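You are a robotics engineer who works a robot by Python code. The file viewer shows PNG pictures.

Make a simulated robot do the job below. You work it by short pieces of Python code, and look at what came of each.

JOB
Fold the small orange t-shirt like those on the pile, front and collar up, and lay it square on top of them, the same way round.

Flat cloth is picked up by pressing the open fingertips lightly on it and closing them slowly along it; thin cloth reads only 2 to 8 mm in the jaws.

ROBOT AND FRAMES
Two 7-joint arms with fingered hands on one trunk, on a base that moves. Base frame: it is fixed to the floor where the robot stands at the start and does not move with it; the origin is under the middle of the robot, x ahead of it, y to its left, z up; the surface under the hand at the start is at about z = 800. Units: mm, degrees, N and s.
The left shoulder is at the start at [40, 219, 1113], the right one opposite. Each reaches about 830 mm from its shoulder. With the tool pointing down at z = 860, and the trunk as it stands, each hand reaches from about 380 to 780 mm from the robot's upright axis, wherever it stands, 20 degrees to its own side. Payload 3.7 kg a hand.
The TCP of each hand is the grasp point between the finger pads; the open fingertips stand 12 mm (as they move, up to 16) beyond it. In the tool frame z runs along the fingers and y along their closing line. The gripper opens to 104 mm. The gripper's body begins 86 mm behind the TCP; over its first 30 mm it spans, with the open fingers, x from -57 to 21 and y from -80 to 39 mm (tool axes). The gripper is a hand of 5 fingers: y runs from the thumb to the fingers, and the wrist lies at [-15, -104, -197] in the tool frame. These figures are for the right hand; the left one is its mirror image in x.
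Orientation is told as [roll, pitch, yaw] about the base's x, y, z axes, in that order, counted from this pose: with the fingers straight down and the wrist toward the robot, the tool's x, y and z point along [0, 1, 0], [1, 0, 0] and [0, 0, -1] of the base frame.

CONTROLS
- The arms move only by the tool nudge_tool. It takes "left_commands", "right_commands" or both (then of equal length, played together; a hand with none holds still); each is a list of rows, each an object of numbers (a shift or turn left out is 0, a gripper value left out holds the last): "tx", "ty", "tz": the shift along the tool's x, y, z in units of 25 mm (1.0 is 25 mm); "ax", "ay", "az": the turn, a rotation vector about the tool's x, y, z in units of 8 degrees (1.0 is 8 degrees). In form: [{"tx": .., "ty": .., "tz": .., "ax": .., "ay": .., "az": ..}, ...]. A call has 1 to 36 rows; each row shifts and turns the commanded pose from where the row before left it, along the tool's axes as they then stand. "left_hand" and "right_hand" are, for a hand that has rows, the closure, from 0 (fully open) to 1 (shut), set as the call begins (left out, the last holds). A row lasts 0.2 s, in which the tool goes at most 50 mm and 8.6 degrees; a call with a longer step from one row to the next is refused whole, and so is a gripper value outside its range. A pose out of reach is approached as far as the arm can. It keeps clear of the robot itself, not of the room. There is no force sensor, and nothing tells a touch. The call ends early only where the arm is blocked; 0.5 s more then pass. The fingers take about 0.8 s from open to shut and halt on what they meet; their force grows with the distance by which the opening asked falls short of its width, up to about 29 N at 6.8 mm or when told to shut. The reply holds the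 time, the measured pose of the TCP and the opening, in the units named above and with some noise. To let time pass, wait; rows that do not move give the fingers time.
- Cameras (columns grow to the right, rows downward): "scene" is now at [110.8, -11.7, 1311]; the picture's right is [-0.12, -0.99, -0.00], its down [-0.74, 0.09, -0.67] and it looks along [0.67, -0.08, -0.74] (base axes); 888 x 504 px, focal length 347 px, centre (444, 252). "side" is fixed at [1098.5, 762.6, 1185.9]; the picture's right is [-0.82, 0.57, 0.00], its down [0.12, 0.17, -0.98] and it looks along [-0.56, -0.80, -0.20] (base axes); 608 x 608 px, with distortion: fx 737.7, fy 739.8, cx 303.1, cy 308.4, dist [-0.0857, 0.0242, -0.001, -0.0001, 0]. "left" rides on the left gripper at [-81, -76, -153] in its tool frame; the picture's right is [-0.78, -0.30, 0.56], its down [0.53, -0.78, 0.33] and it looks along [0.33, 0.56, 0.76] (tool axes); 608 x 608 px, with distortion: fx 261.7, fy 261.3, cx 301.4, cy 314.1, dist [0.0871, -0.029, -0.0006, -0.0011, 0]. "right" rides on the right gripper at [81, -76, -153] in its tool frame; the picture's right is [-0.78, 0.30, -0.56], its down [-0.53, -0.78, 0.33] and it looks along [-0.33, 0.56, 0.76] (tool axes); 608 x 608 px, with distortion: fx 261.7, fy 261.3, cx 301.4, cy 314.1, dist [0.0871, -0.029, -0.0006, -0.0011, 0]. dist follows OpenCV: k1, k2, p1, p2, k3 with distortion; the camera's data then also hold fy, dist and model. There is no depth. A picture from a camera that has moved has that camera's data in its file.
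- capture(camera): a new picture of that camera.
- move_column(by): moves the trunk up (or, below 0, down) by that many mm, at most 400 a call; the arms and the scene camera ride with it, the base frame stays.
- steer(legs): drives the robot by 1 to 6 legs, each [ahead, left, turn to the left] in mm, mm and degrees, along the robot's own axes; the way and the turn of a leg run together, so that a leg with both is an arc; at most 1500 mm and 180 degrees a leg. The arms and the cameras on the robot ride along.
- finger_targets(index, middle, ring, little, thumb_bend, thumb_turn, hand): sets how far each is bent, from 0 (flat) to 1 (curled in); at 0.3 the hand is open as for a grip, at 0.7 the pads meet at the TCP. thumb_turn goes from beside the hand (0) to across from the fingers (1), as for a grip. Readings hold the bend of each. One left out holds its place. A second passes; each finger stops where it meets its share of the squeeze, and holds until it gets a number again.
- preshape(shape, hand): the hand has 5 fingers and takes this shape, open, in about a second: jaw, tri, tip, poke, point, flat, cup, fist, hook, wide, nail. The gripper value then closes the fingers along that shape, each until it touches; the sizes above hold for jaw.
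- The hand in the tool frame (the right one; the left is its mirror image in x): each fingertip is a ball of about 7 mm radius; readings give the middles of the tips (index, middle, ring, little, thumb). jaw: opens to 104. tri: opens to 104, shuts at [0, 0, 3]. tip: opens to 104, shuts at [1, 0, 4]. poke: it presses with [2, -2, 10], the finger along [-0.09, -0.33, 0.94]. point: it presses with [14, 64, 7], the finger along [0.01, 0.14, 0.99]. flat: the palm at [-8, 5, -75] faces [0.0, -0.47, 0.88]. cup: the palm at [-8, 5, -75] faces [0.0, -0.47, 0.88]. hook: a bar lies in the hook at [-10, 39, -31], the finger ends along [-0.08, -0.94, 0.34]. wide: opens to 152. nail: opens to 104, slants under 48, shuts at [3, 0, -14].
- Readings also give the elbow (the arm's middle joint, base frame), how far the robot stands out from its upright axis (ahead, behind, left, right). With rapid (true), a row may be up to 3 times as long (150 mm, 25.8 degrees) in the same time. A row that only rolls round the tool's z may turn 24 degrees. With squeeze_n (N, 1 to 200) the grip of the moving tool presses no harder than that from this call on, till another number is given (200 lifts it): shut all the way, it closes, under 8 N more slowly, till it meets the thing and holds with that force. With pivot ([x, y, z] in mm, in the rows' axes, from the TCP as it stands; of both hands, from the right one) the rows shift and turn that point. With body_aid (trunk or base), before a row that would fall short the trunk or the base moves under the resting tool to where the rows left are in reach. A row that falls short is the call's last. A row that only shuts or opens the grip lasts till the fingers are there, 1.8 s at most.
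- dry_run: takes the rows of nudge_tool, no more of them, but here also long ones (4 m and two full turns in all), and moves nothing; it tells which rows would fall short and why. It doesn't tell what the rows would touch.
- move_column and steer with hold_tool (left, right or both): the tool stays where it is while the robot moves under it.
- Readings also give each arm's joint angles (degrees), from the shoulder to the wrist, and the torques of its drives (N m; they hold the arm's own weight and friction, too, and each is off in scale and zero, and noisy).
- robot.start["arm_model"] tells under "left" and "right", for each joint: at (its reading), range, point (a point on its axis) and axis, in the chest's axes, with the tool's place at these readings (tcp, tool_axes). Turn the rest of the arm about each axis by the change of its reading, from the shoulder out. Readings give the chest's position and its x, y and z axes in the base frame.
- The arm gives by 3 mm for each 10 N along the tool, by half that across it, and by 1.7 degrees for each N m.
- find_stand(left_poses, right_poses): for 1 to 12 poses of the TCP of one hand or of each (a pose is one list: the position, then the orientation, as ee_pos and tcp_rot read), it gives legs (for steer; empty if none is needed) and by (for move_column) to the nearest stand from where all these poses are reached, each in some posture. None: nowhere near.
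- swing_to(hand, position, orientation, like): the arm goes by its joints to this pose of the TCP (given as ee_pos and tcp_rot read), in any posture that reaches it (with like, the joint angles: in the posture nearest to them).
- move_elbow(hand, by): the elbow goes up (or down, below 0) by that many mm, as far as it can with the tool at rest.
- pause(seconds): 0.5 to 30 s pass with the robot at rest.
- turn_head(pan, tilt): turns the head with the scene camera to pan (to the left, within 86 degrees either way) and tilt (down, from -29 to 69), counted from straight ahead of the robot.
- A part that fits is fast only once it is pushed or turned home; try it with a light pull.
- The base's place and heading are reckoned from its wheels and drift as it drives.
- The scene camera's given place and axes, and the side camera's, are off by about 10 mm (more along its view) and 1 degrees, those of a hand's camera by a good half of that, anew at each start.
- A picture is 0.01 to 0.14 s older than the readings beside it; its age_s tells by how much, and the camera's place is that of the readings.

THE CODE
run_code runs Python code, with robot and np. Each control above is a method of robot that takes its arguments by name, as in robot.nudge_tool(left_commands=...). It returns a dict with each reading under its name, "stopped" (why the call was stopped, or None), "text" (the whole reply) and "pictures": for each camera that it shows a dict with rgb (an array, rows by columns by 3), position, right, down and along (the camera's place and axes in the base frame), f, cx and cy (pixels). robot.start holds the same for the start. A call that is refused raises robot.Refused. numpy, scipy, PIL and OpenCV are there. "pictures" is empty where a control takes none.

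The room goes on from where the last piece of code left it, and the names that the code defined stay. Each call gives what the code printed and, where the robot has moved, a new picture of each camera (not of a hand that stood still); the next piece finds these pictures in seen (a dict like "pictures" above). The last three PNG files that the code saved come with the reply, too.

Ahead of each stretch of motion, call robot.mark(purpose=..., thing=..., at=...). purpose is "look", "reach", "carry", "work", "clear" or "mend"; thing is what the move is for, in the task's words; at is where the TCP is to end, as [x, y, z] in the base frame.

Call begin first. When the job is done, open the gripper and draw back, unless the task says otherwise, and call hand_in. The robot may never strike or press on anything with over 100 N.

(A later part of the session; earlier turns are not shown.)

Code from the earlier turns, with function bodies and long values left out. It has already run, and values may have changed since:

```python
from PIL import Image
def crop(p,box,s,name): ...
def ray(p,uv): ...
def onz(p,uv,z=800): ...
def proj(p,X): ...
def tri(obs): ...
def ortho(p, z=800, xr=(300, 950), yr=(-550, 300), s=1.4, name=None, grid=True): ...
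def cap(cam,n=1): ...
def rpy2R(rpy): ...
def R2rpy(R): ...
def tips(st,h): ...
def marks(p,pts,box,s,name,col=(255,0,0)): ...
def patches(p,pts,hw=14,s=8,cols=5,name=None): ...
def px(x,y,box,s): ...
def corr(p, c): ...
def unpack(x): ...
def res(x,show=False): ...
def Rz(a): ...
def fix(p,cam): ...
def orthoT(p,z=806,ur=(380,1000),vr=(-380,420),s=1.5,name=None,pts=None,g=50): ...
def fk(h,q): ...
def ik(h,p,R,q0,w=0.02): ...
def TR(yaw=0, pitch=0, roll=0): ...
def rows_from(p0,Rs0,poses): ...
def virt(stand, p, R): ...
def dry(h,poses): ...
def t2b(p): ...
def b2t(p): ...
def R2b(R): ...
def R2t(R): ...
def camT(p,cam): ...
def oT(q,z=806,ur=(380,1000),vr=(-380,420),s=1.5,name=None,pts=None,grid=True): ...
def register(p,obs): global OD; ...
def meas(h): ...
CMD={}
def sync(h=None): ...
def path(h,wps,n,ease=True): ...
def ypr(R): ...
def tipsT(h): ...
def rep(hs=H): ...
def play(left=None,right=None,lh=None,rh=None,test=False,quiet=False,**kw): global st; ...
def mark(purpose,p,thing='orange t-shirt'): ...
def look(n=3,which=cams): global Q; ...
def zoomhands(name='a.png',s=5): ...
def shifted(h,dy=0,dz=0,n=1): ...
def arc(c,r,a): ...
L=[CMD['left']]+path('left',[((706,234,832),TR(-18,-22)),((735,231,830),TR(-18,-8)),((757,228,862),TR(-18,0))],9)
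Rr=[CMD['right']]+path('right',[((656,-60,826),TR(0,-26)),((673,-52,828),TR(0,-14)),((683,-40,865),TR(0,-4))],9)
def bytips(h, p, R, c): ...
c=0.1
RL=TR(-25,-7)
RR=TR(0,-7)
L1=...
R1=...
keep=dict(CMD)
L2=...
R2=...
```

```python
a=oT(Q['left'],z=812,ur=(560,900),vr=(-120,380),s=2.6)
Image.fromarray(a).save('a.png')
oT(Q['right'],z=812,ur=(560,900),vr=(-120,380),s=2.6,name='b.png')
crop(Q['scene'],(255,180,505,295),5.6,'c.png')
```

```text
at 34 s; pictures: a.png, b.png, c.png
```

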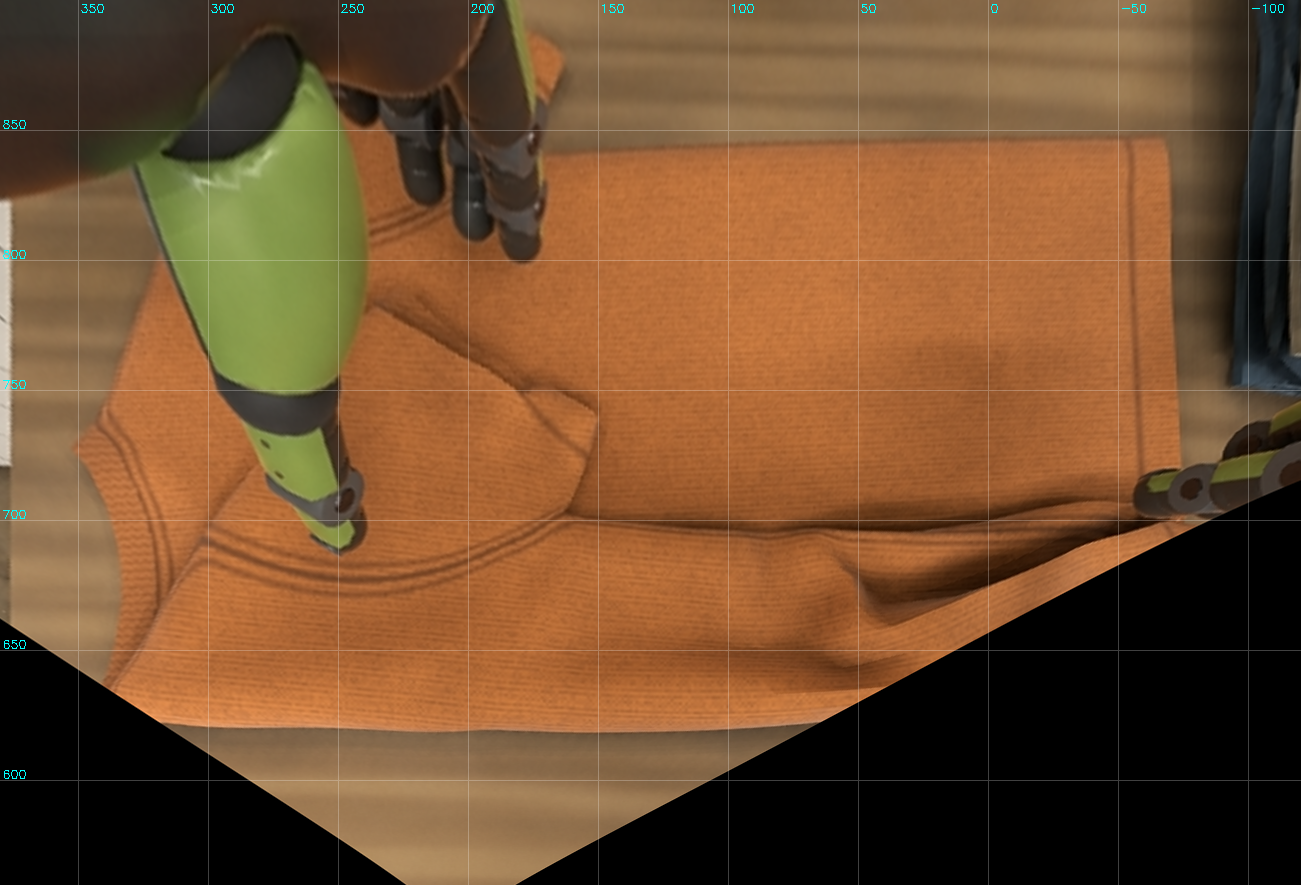

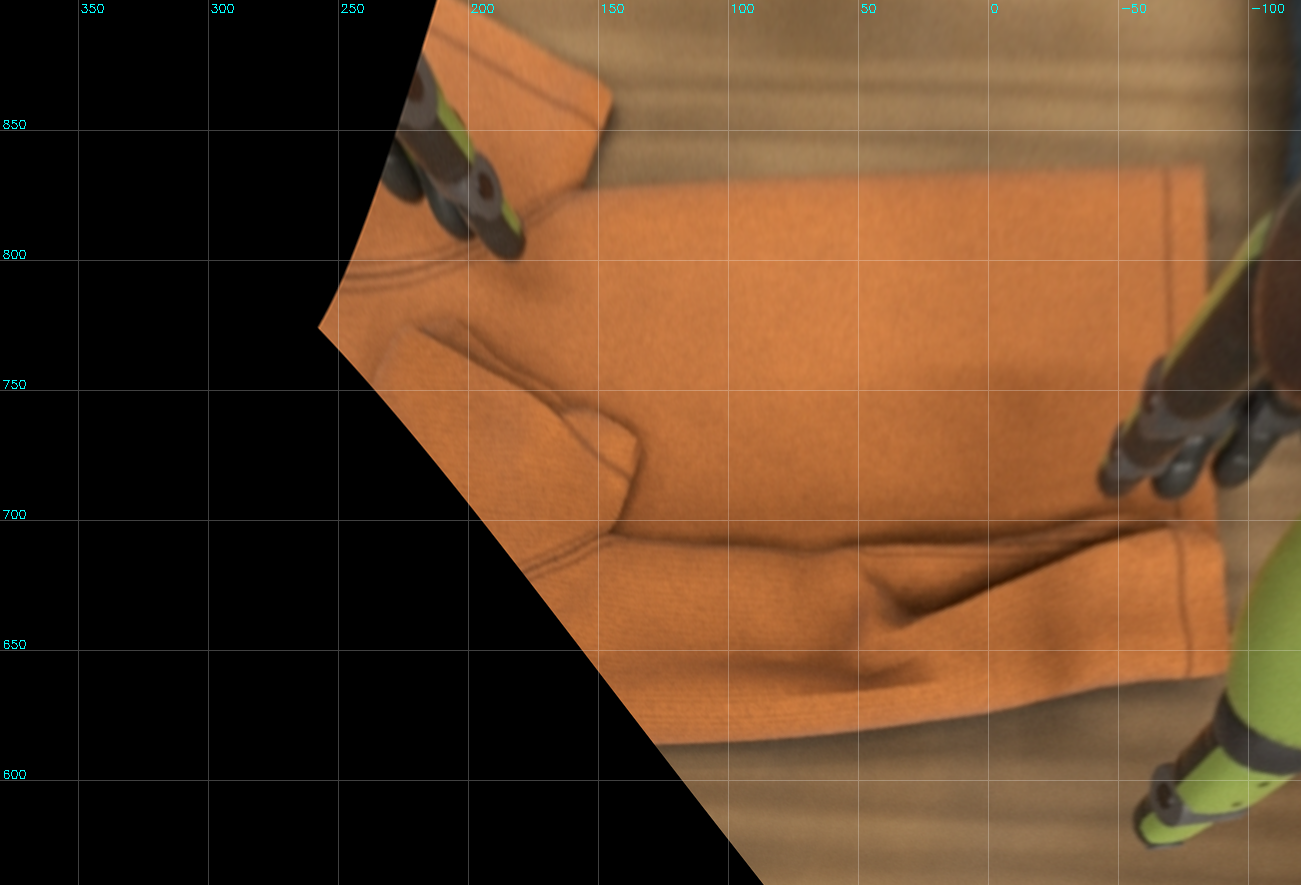

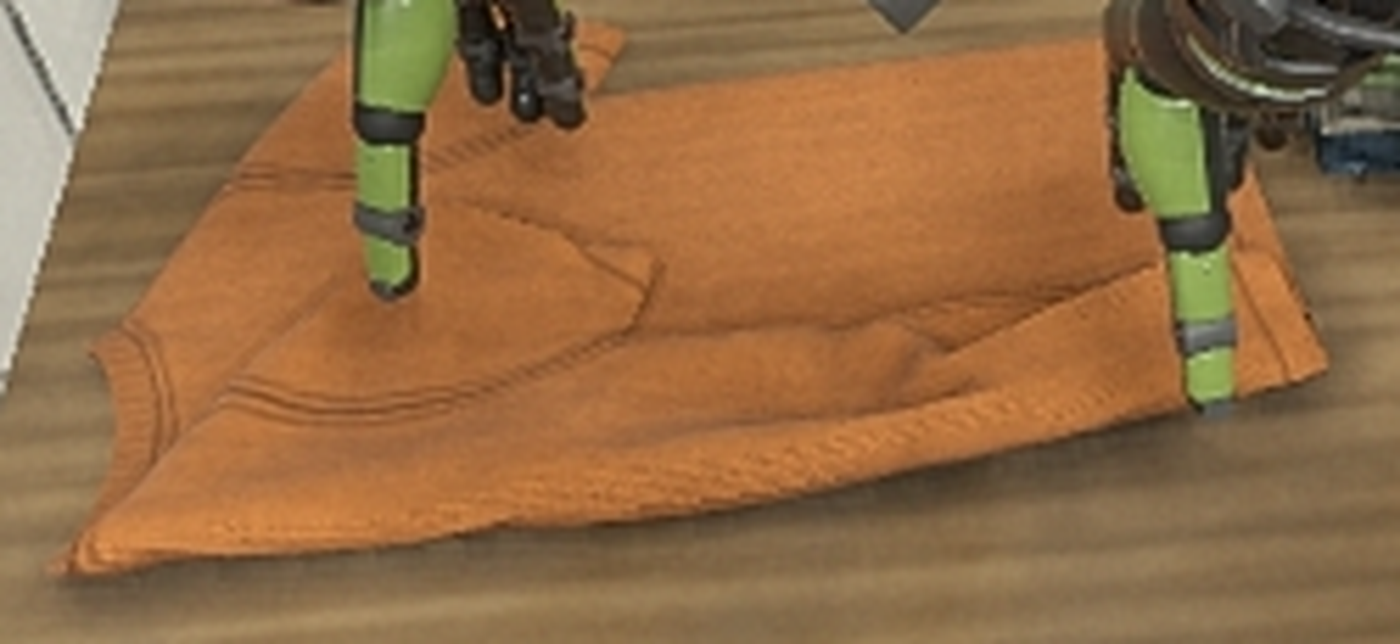

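```python
RL=TR(-12,-7); RR=TR(0,-7)
mark('mend',bytips('left',(648,252,805),RL,c)[0])
L=path('left',[bytips('left',(715,230,838),RL,c),bytips('left',(693,241,806),RL,c)],7)
Rr=path('right',[bytips('right',(690,-56,828),RR,c),bytips('right',(686,-58,803),RR,c)],7)
play(L,Rr)
def fing(h): 
    p,R=CMD[h]; return tipsT(h)[:3].round(1)
look(1,['side','left','right'])
crop(Q['side'],(20,300,320,520),4,'b.png')
a=marks(Q['left'],tipsT('left'),(220,220,440,440),3,None);b=marks(Q['right'],tipsT('right'),(200,220,420,440),3,None)
Image.fromarray(np.hstack([a,b])).save('a.png')
```

```text
left at [639.  242.4 824. ] ypr [-12.1  -6.9  -0.1] err [0.  1.2 0.3] gap 92.1 bend [0.34, 0.34, 0.34, 0.34, 0.35, 0.98] 
   tipz [813.5 813.6 818.1 834.4 828.4] tips [[-6.1, 53.7, 4.1], [10.7, 54.3, 3.9], [28.0, 54.3, -0.7], [42.3, 53.8, -17.1], [0.2, -55.0, 2.2]] 
   tq [16.22, 2.64, 7.59, 0.89, -0.4, 0.35, 0.0] q [74.7, 41.8, -82.5, 92.1, 58.4, -64.6, 43.5]
right at [633.3 -46.3 821.2] ypr [-0.2 -7.  -0.1] err [0.2 0.7 0.5] gap 95.2 bend [0.33, 0.34, 0.34, 0.35, 0.33, 0.98] 
   tipz [810.6 811.3 814.6 830.7 825.5] tips [[5.5, 54.2, 4.0], [-11.5, 53.9, 3.4], [-27.7, 53.8, 0.1], [-43.6, 52.0, -15.9], [0.6, -54.9, 2.4]] 
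   tq [14.9, 1.58, 6.1, 2.01, -0.63, -0.44, -0.01] q [63.0, 29.1, -66.1, 91.3, -138.0, 82.0, -125.7]
at 36 s; pictures: scene, right, left, side, b.png, a.png
```

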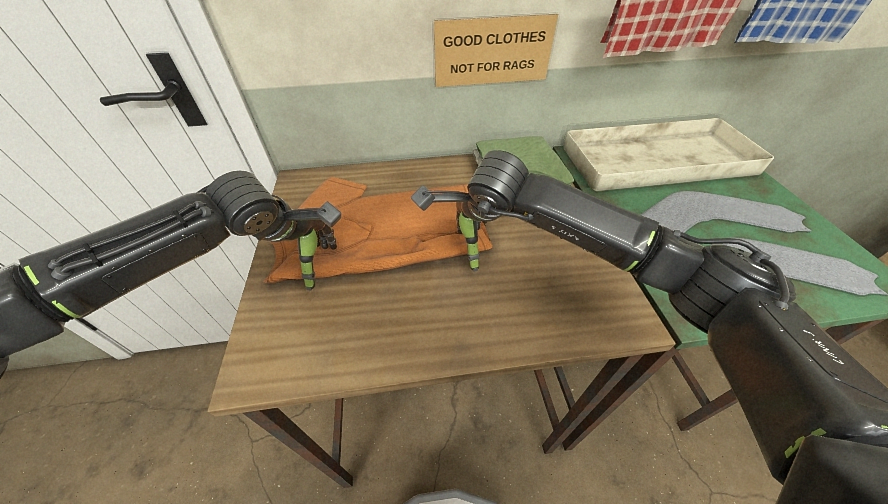

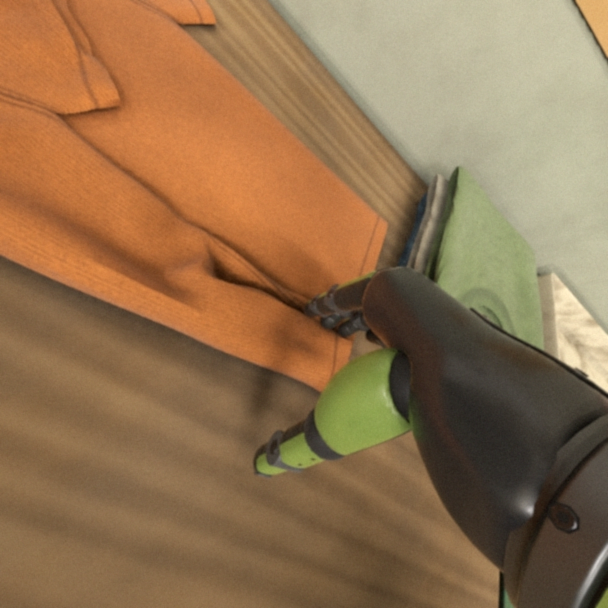

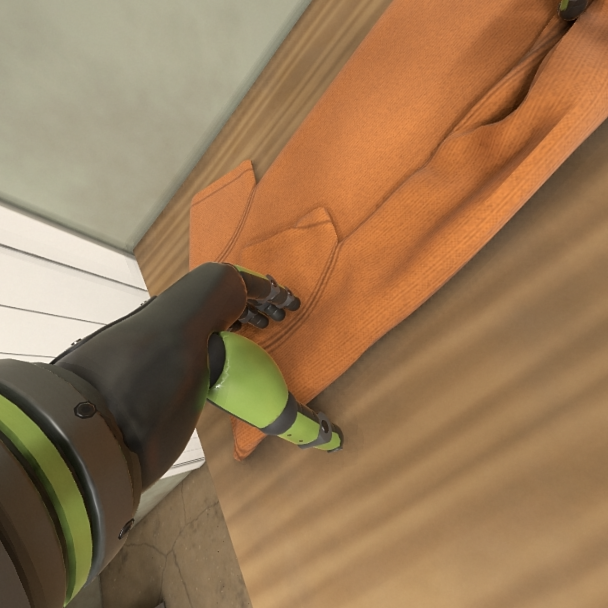

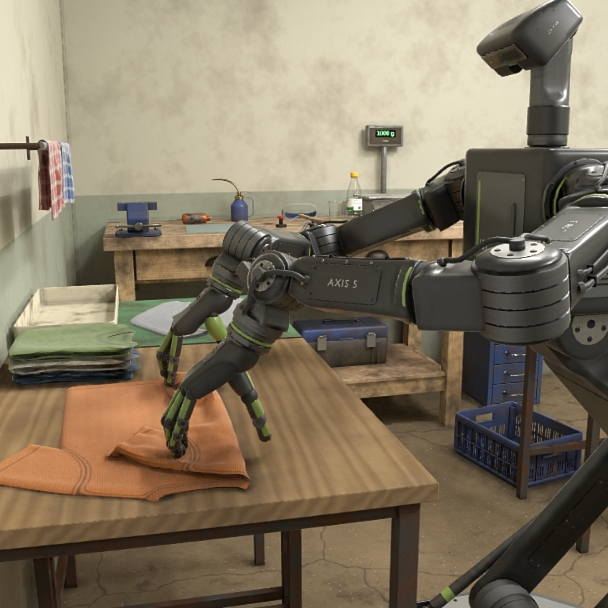

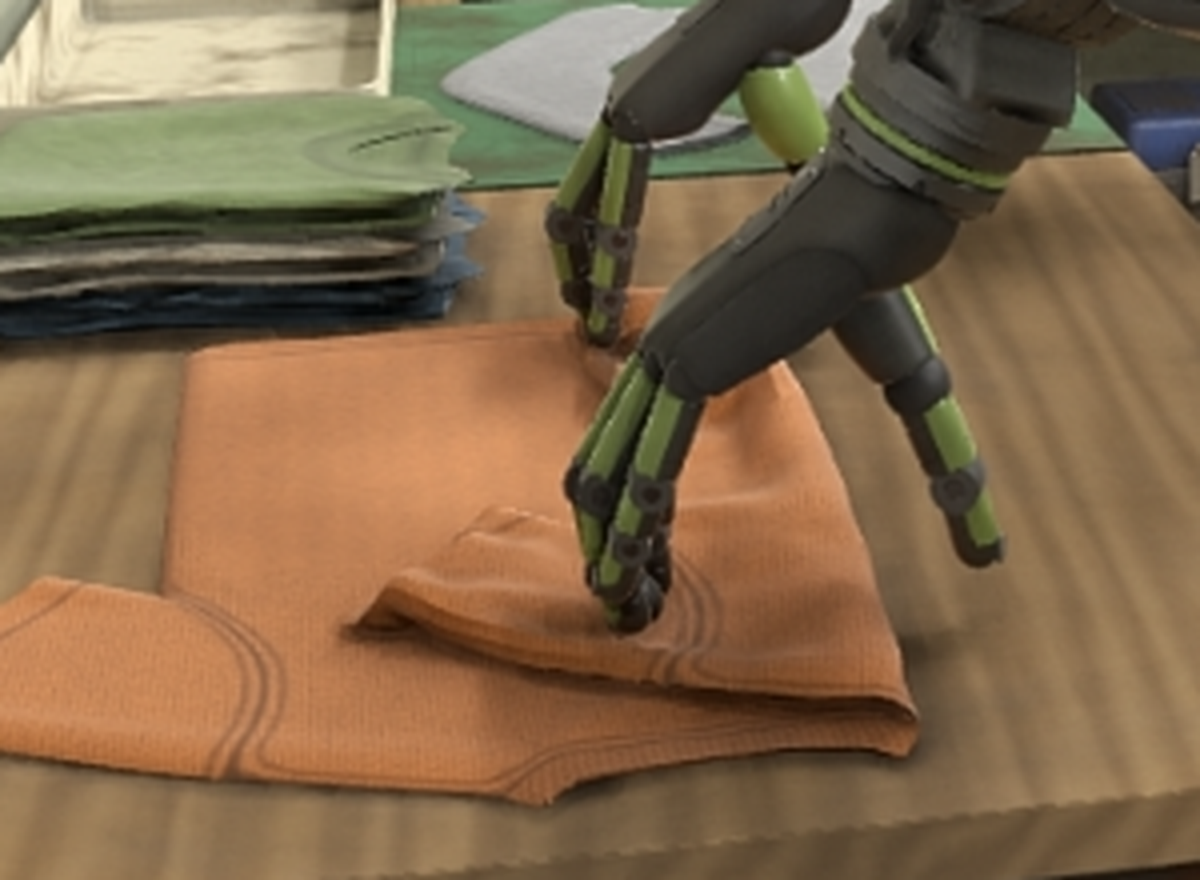

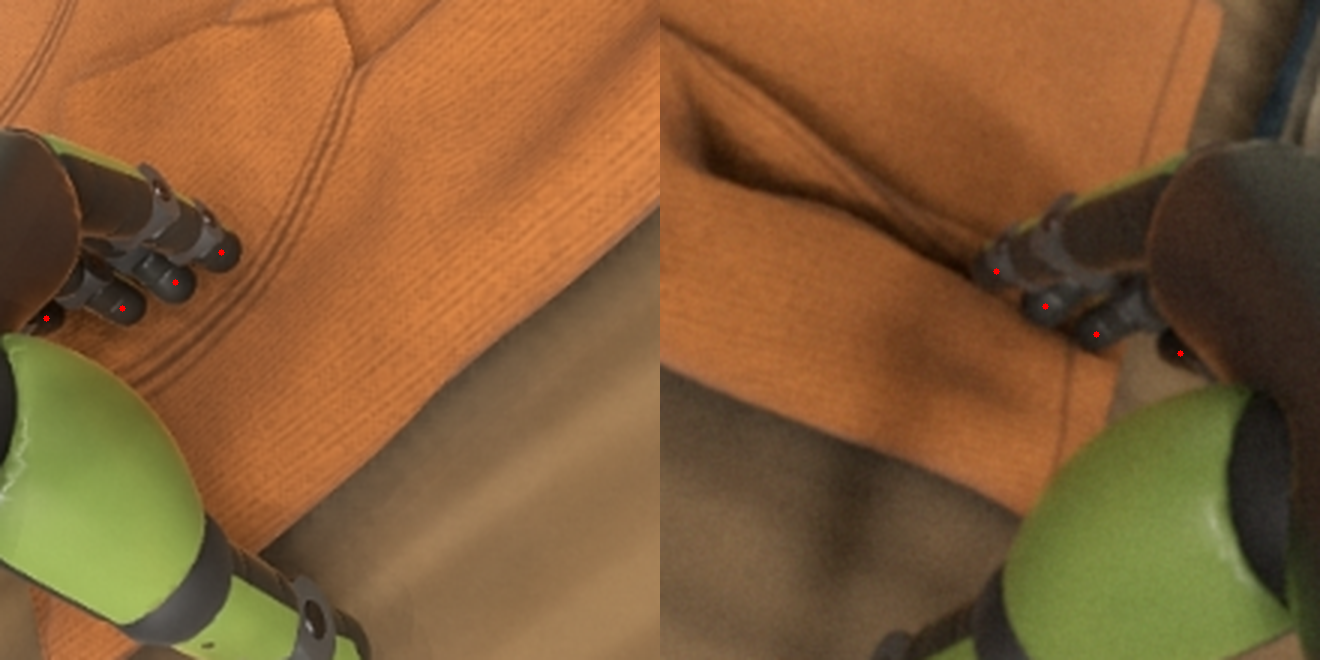

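```python
L=path('left',[bytips('left',(692,241,804.3),RL,c),bytips('left',(668,248,804),RL,c)],6)
Rr=path('right',[bytips('right',(684,-58,802),RR,c),bytips('right',(648,-58,800.5),RR,c)],6)
play(L,Rr)
def std(n=2,z=812,vr=(-200,400),ur=(500,980),box=(20,300,320,520)):
    look(n)
    oT(Q['scene'],z=z,ur=ur,vr=vr,s=2.2,name='a.png')
    crop(Q['side'],box,4,'b.png')
    a=oT(Q['left'],z=z,ur=(560,860),vr=(-120,380),s=2);b=oT(Q['right'],z=z,ur=(560,860),vr=(-120,380),s=2)
    Image.fromarray(np.vstack([a,b])).save('c.png')
std()
```

```text
left at [615.  248.9 823.2] ypr [-12.1  -6.5   0. ] err [1.  0.6 1.5] gap 92.5 bend [0.34, 0.34, 0.34, 0.34, 0.35, 0.98] 
   tipz [812.6 813.2 817.7 834.1 827.2] tips [[-6.7, 53.7, 4.5], [10.7, 54.3, 3.9], [28.0, 54.3, -0.7], [42.3, 53.8, -17.1], [0.2, -55.0, 2.2]] 
   tq [14.48, 3.44, 6.73, 1.17, 0.09, -0.08, -0.02] q [74.7, 45.8, -83.9, 98.9, 56.8, -64.6, 47.0]
right at [595.9 -46.1 819. ] ypr [-0.2 -7.1 -0.1] err [0.8 0.9 0.8] gap 93.5 bend [0.34, 0.34, 0.34, 0.35, 0.33, 0.98] 
   tipz [808.3 809.  812.3 828.4 823.4] tips [[5.5, 54.2, 4.0], [-11.5, 53.9, 3.4], [-27.7, 53.8, 0.1], [-43.6, 52.0, -15.9], [0.6, -54.9, 2.4]] 
   tq [14.6, 1.27, 6.3, 2.01, -0.54, -0.34, -0.03] q [59.9, 32.2, -65.5, 100.7, -139.7, 85.6, -121.5]
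at 38 s; pictures: scene, right, left, side, a.png, b.png, c.png
```

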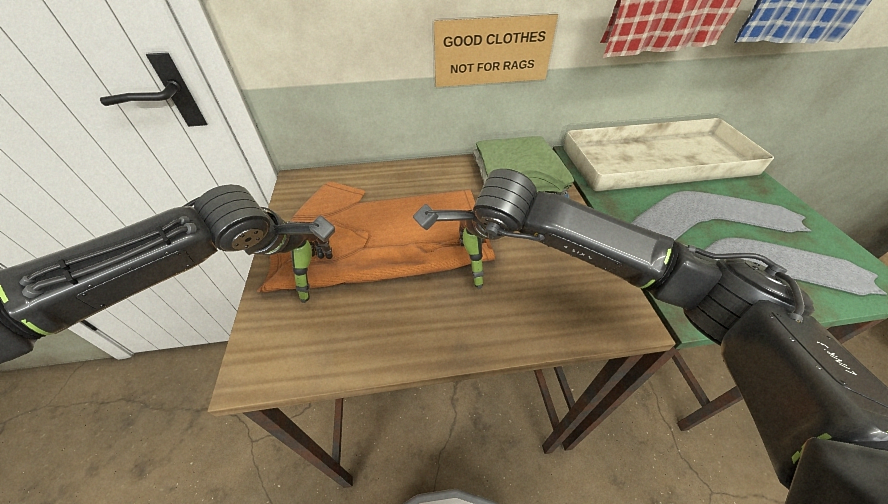

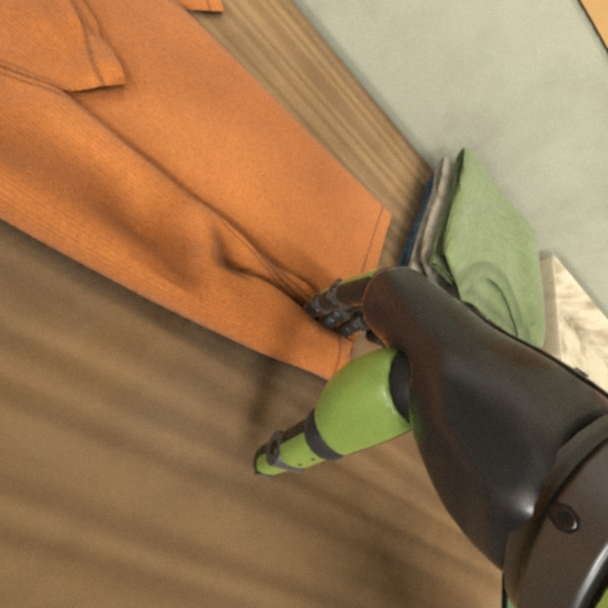

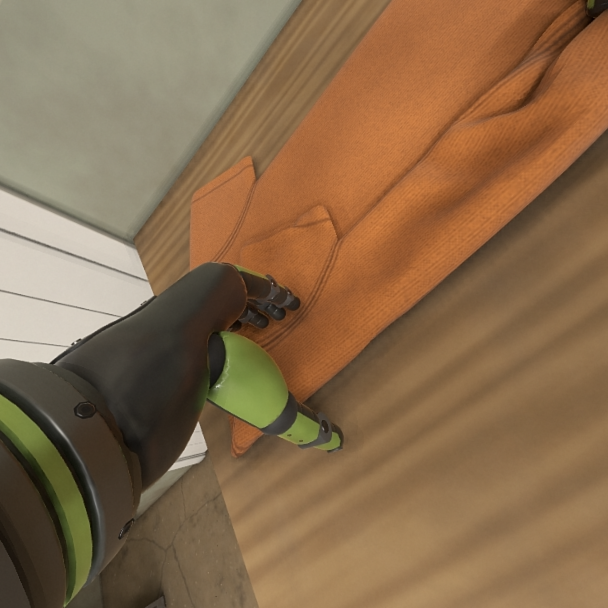

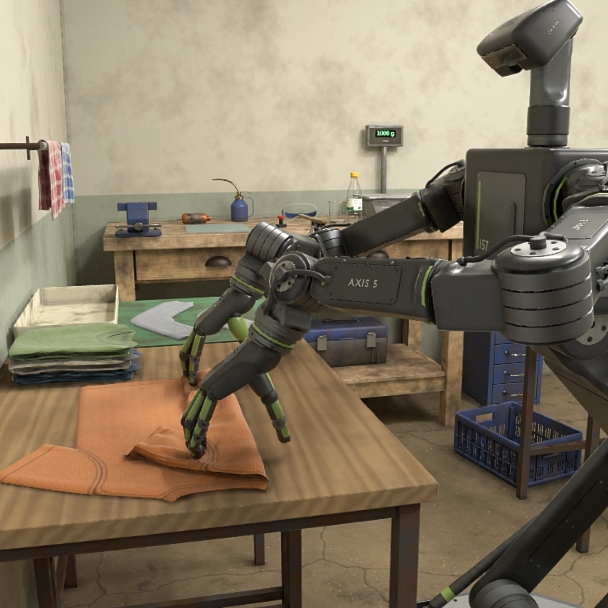

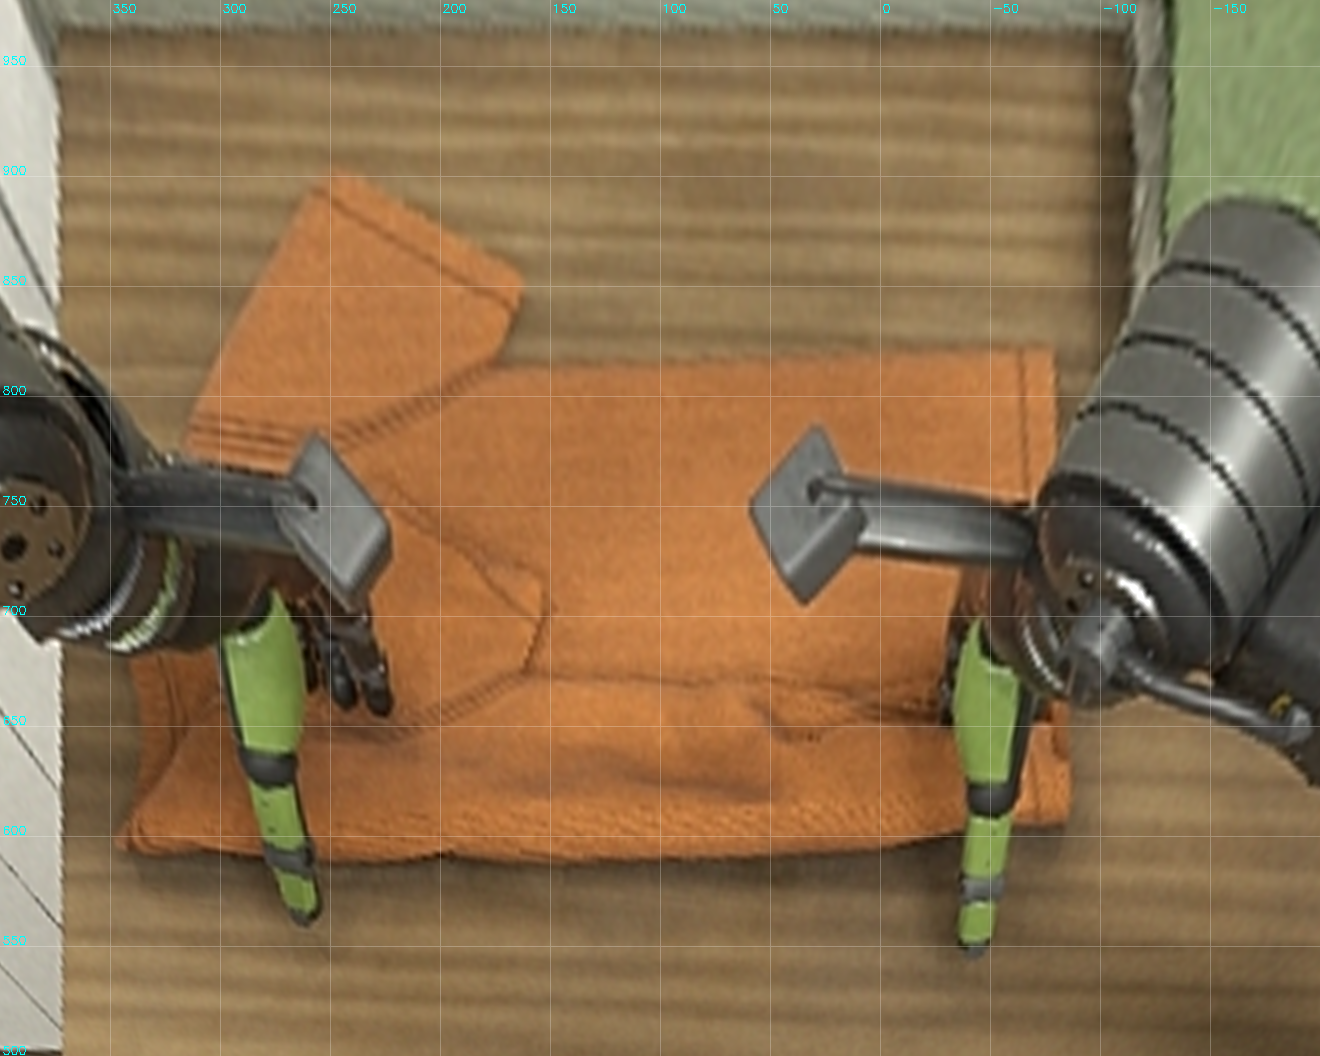

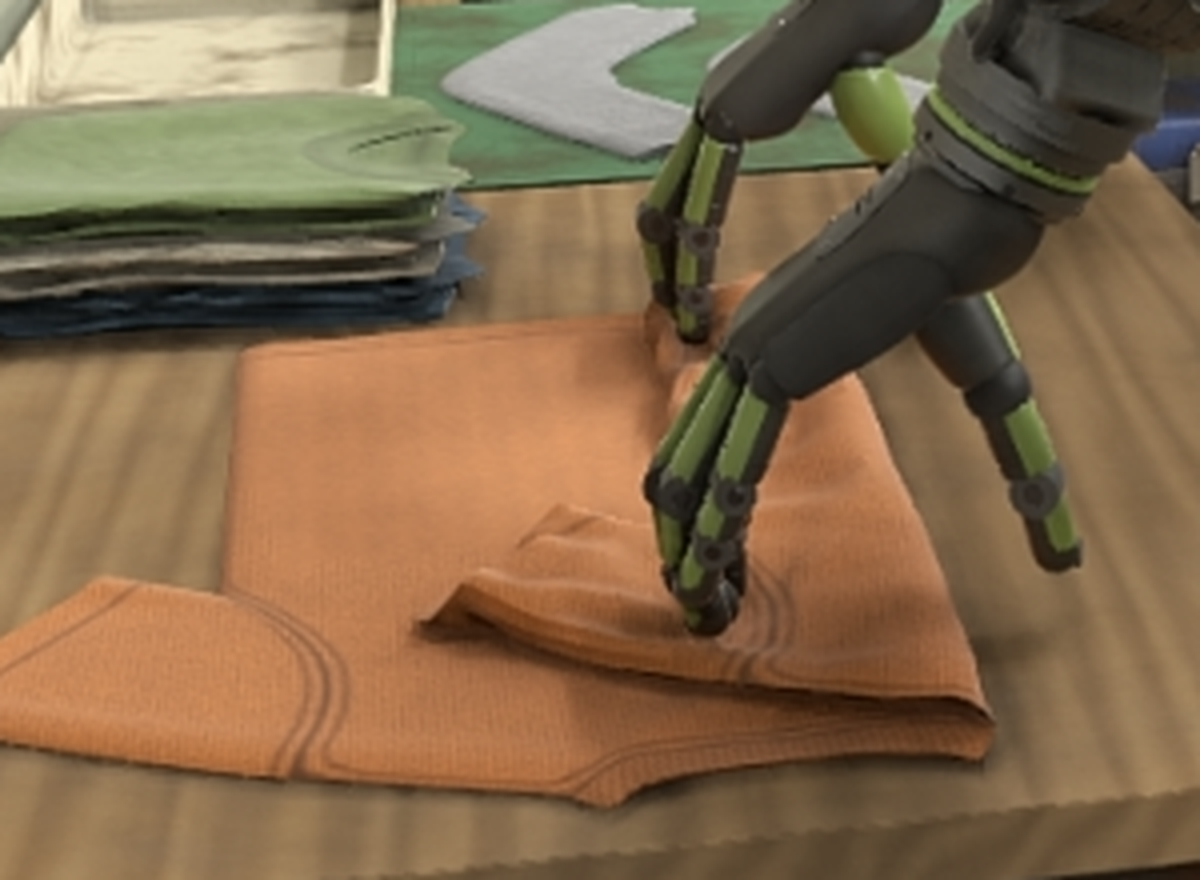

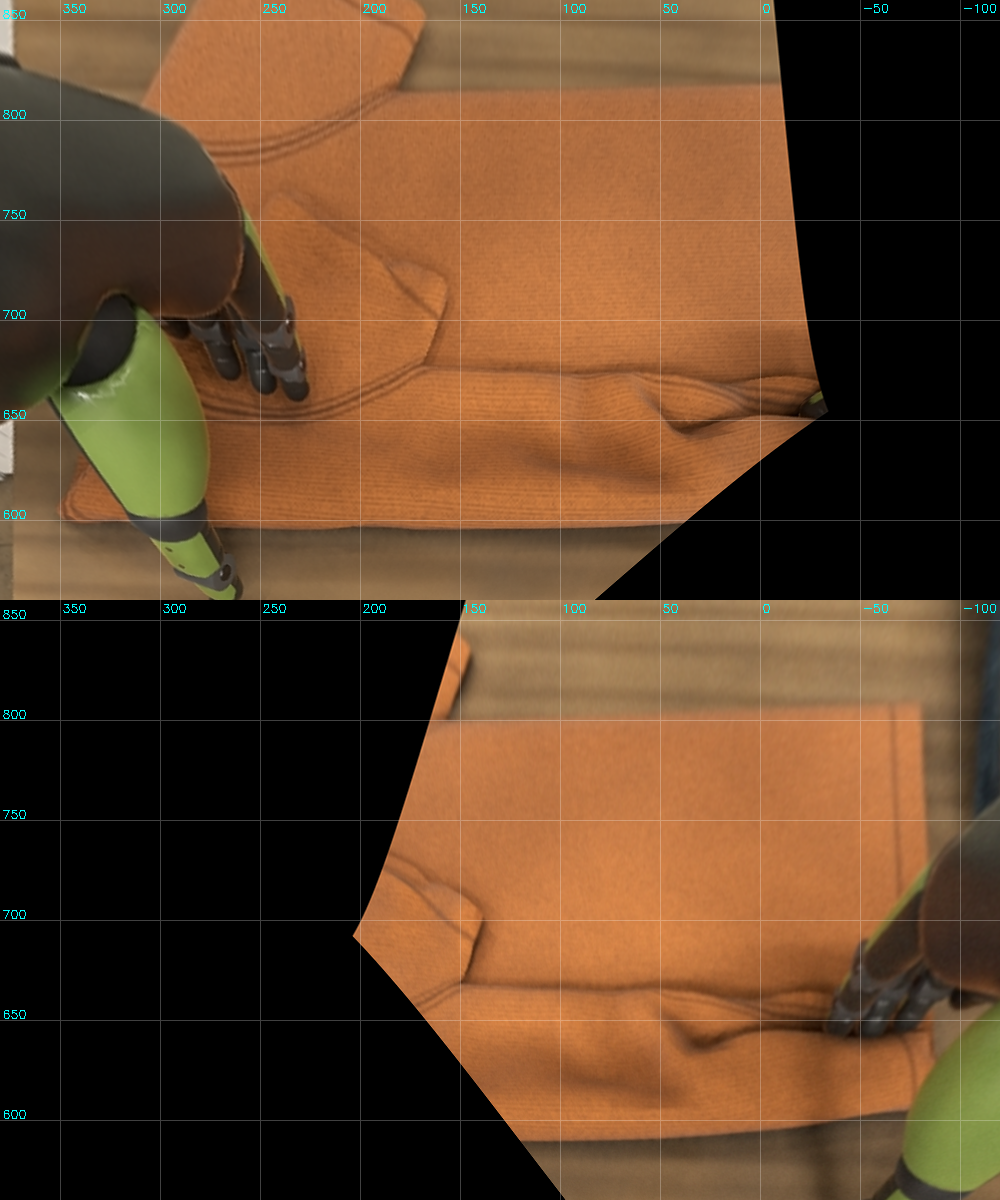

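```python
def span(h,thumb_uv,yaw,c,zt,zf):
    # pose with the thumb tip's middle at (thumb_uv, zt) and the fingertips' middles at height zf
    g=52*(1-c)+7
    pit=-np.degrees(np.arcsin((zt-zf-0.9)/(2*g))); R=TR(yaw,pit)
    return np.array([*thumb_uv,zt])-R@np.array([0,-g,3.3]),R
c=0.55
pl=span('left',(641,300),0,c,811.8,810); pr=span('right',(629,-52),0,c,808,803.3)
mark('mend',pl[0])
up=lambda pr,dz:(pr[0]+[0,0,dz],pr[1])
L=path('left',[up(CMD['left'],20),up(pl,24),pl],10); Rr=path('right',[up(CMD['right'],24),up(pr,32),pr],10)
play(L[:3],Rr[:3],quiet=True)
play(L[3:],Rr[3:],lh=c,rh=c)
std()
```

```text
left at [672.4 301.6 816.2] ypr [-0.2 -0.8 -0.3] err [1.  1.6 1.6] gap 46.2 bend [0.52, 0.52, 0.52, 0.52, 0.52, 1.0] 
   tipz [811.5 811.6 815.5 827.5 813.8] tips [[-5.9, 30.0, 4.3], [10.9, 30.1, 4.1], [28.0, 31.1, 0.1], [42.8, 33.2, -12.0], [-0.7, -31.1, 2.8]] 
   tq [15.08, 2.67, 6.7, 0.95, -0.13, 0.17, -0.02] q [72.1, 45.8, -81.4, 89.2, 49.8, -60.3, 52.0]
right at [659.7 -50.8 810.9] ypr [-0.  -3.6 -0.1] err [0.2 1.2 1.5] gap 46.2 bend [0.52, 0.52, 0.52, 0.52, 0.51, 1.0] 
   tipz [805.3 805.2 808.7 821.  809.6] tips [[6.0, 29.8, 3.7], [-11.4, 29.7, 3.9], [-26.9, 31.0, 0.3], [-41.6, 33.1, -12.1], [-0.1, -31.3, 3.3]] 
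   tq [14.92, 2.42, 6.14, 2.88, -0.6, -0.46, -0.06] q [61.6, 27.8, -65.5, 86.6, -141.8, 76.7, -127.9]
at 41 s; pictures: scene, right, left, side, a.png, b.png, c.png
```

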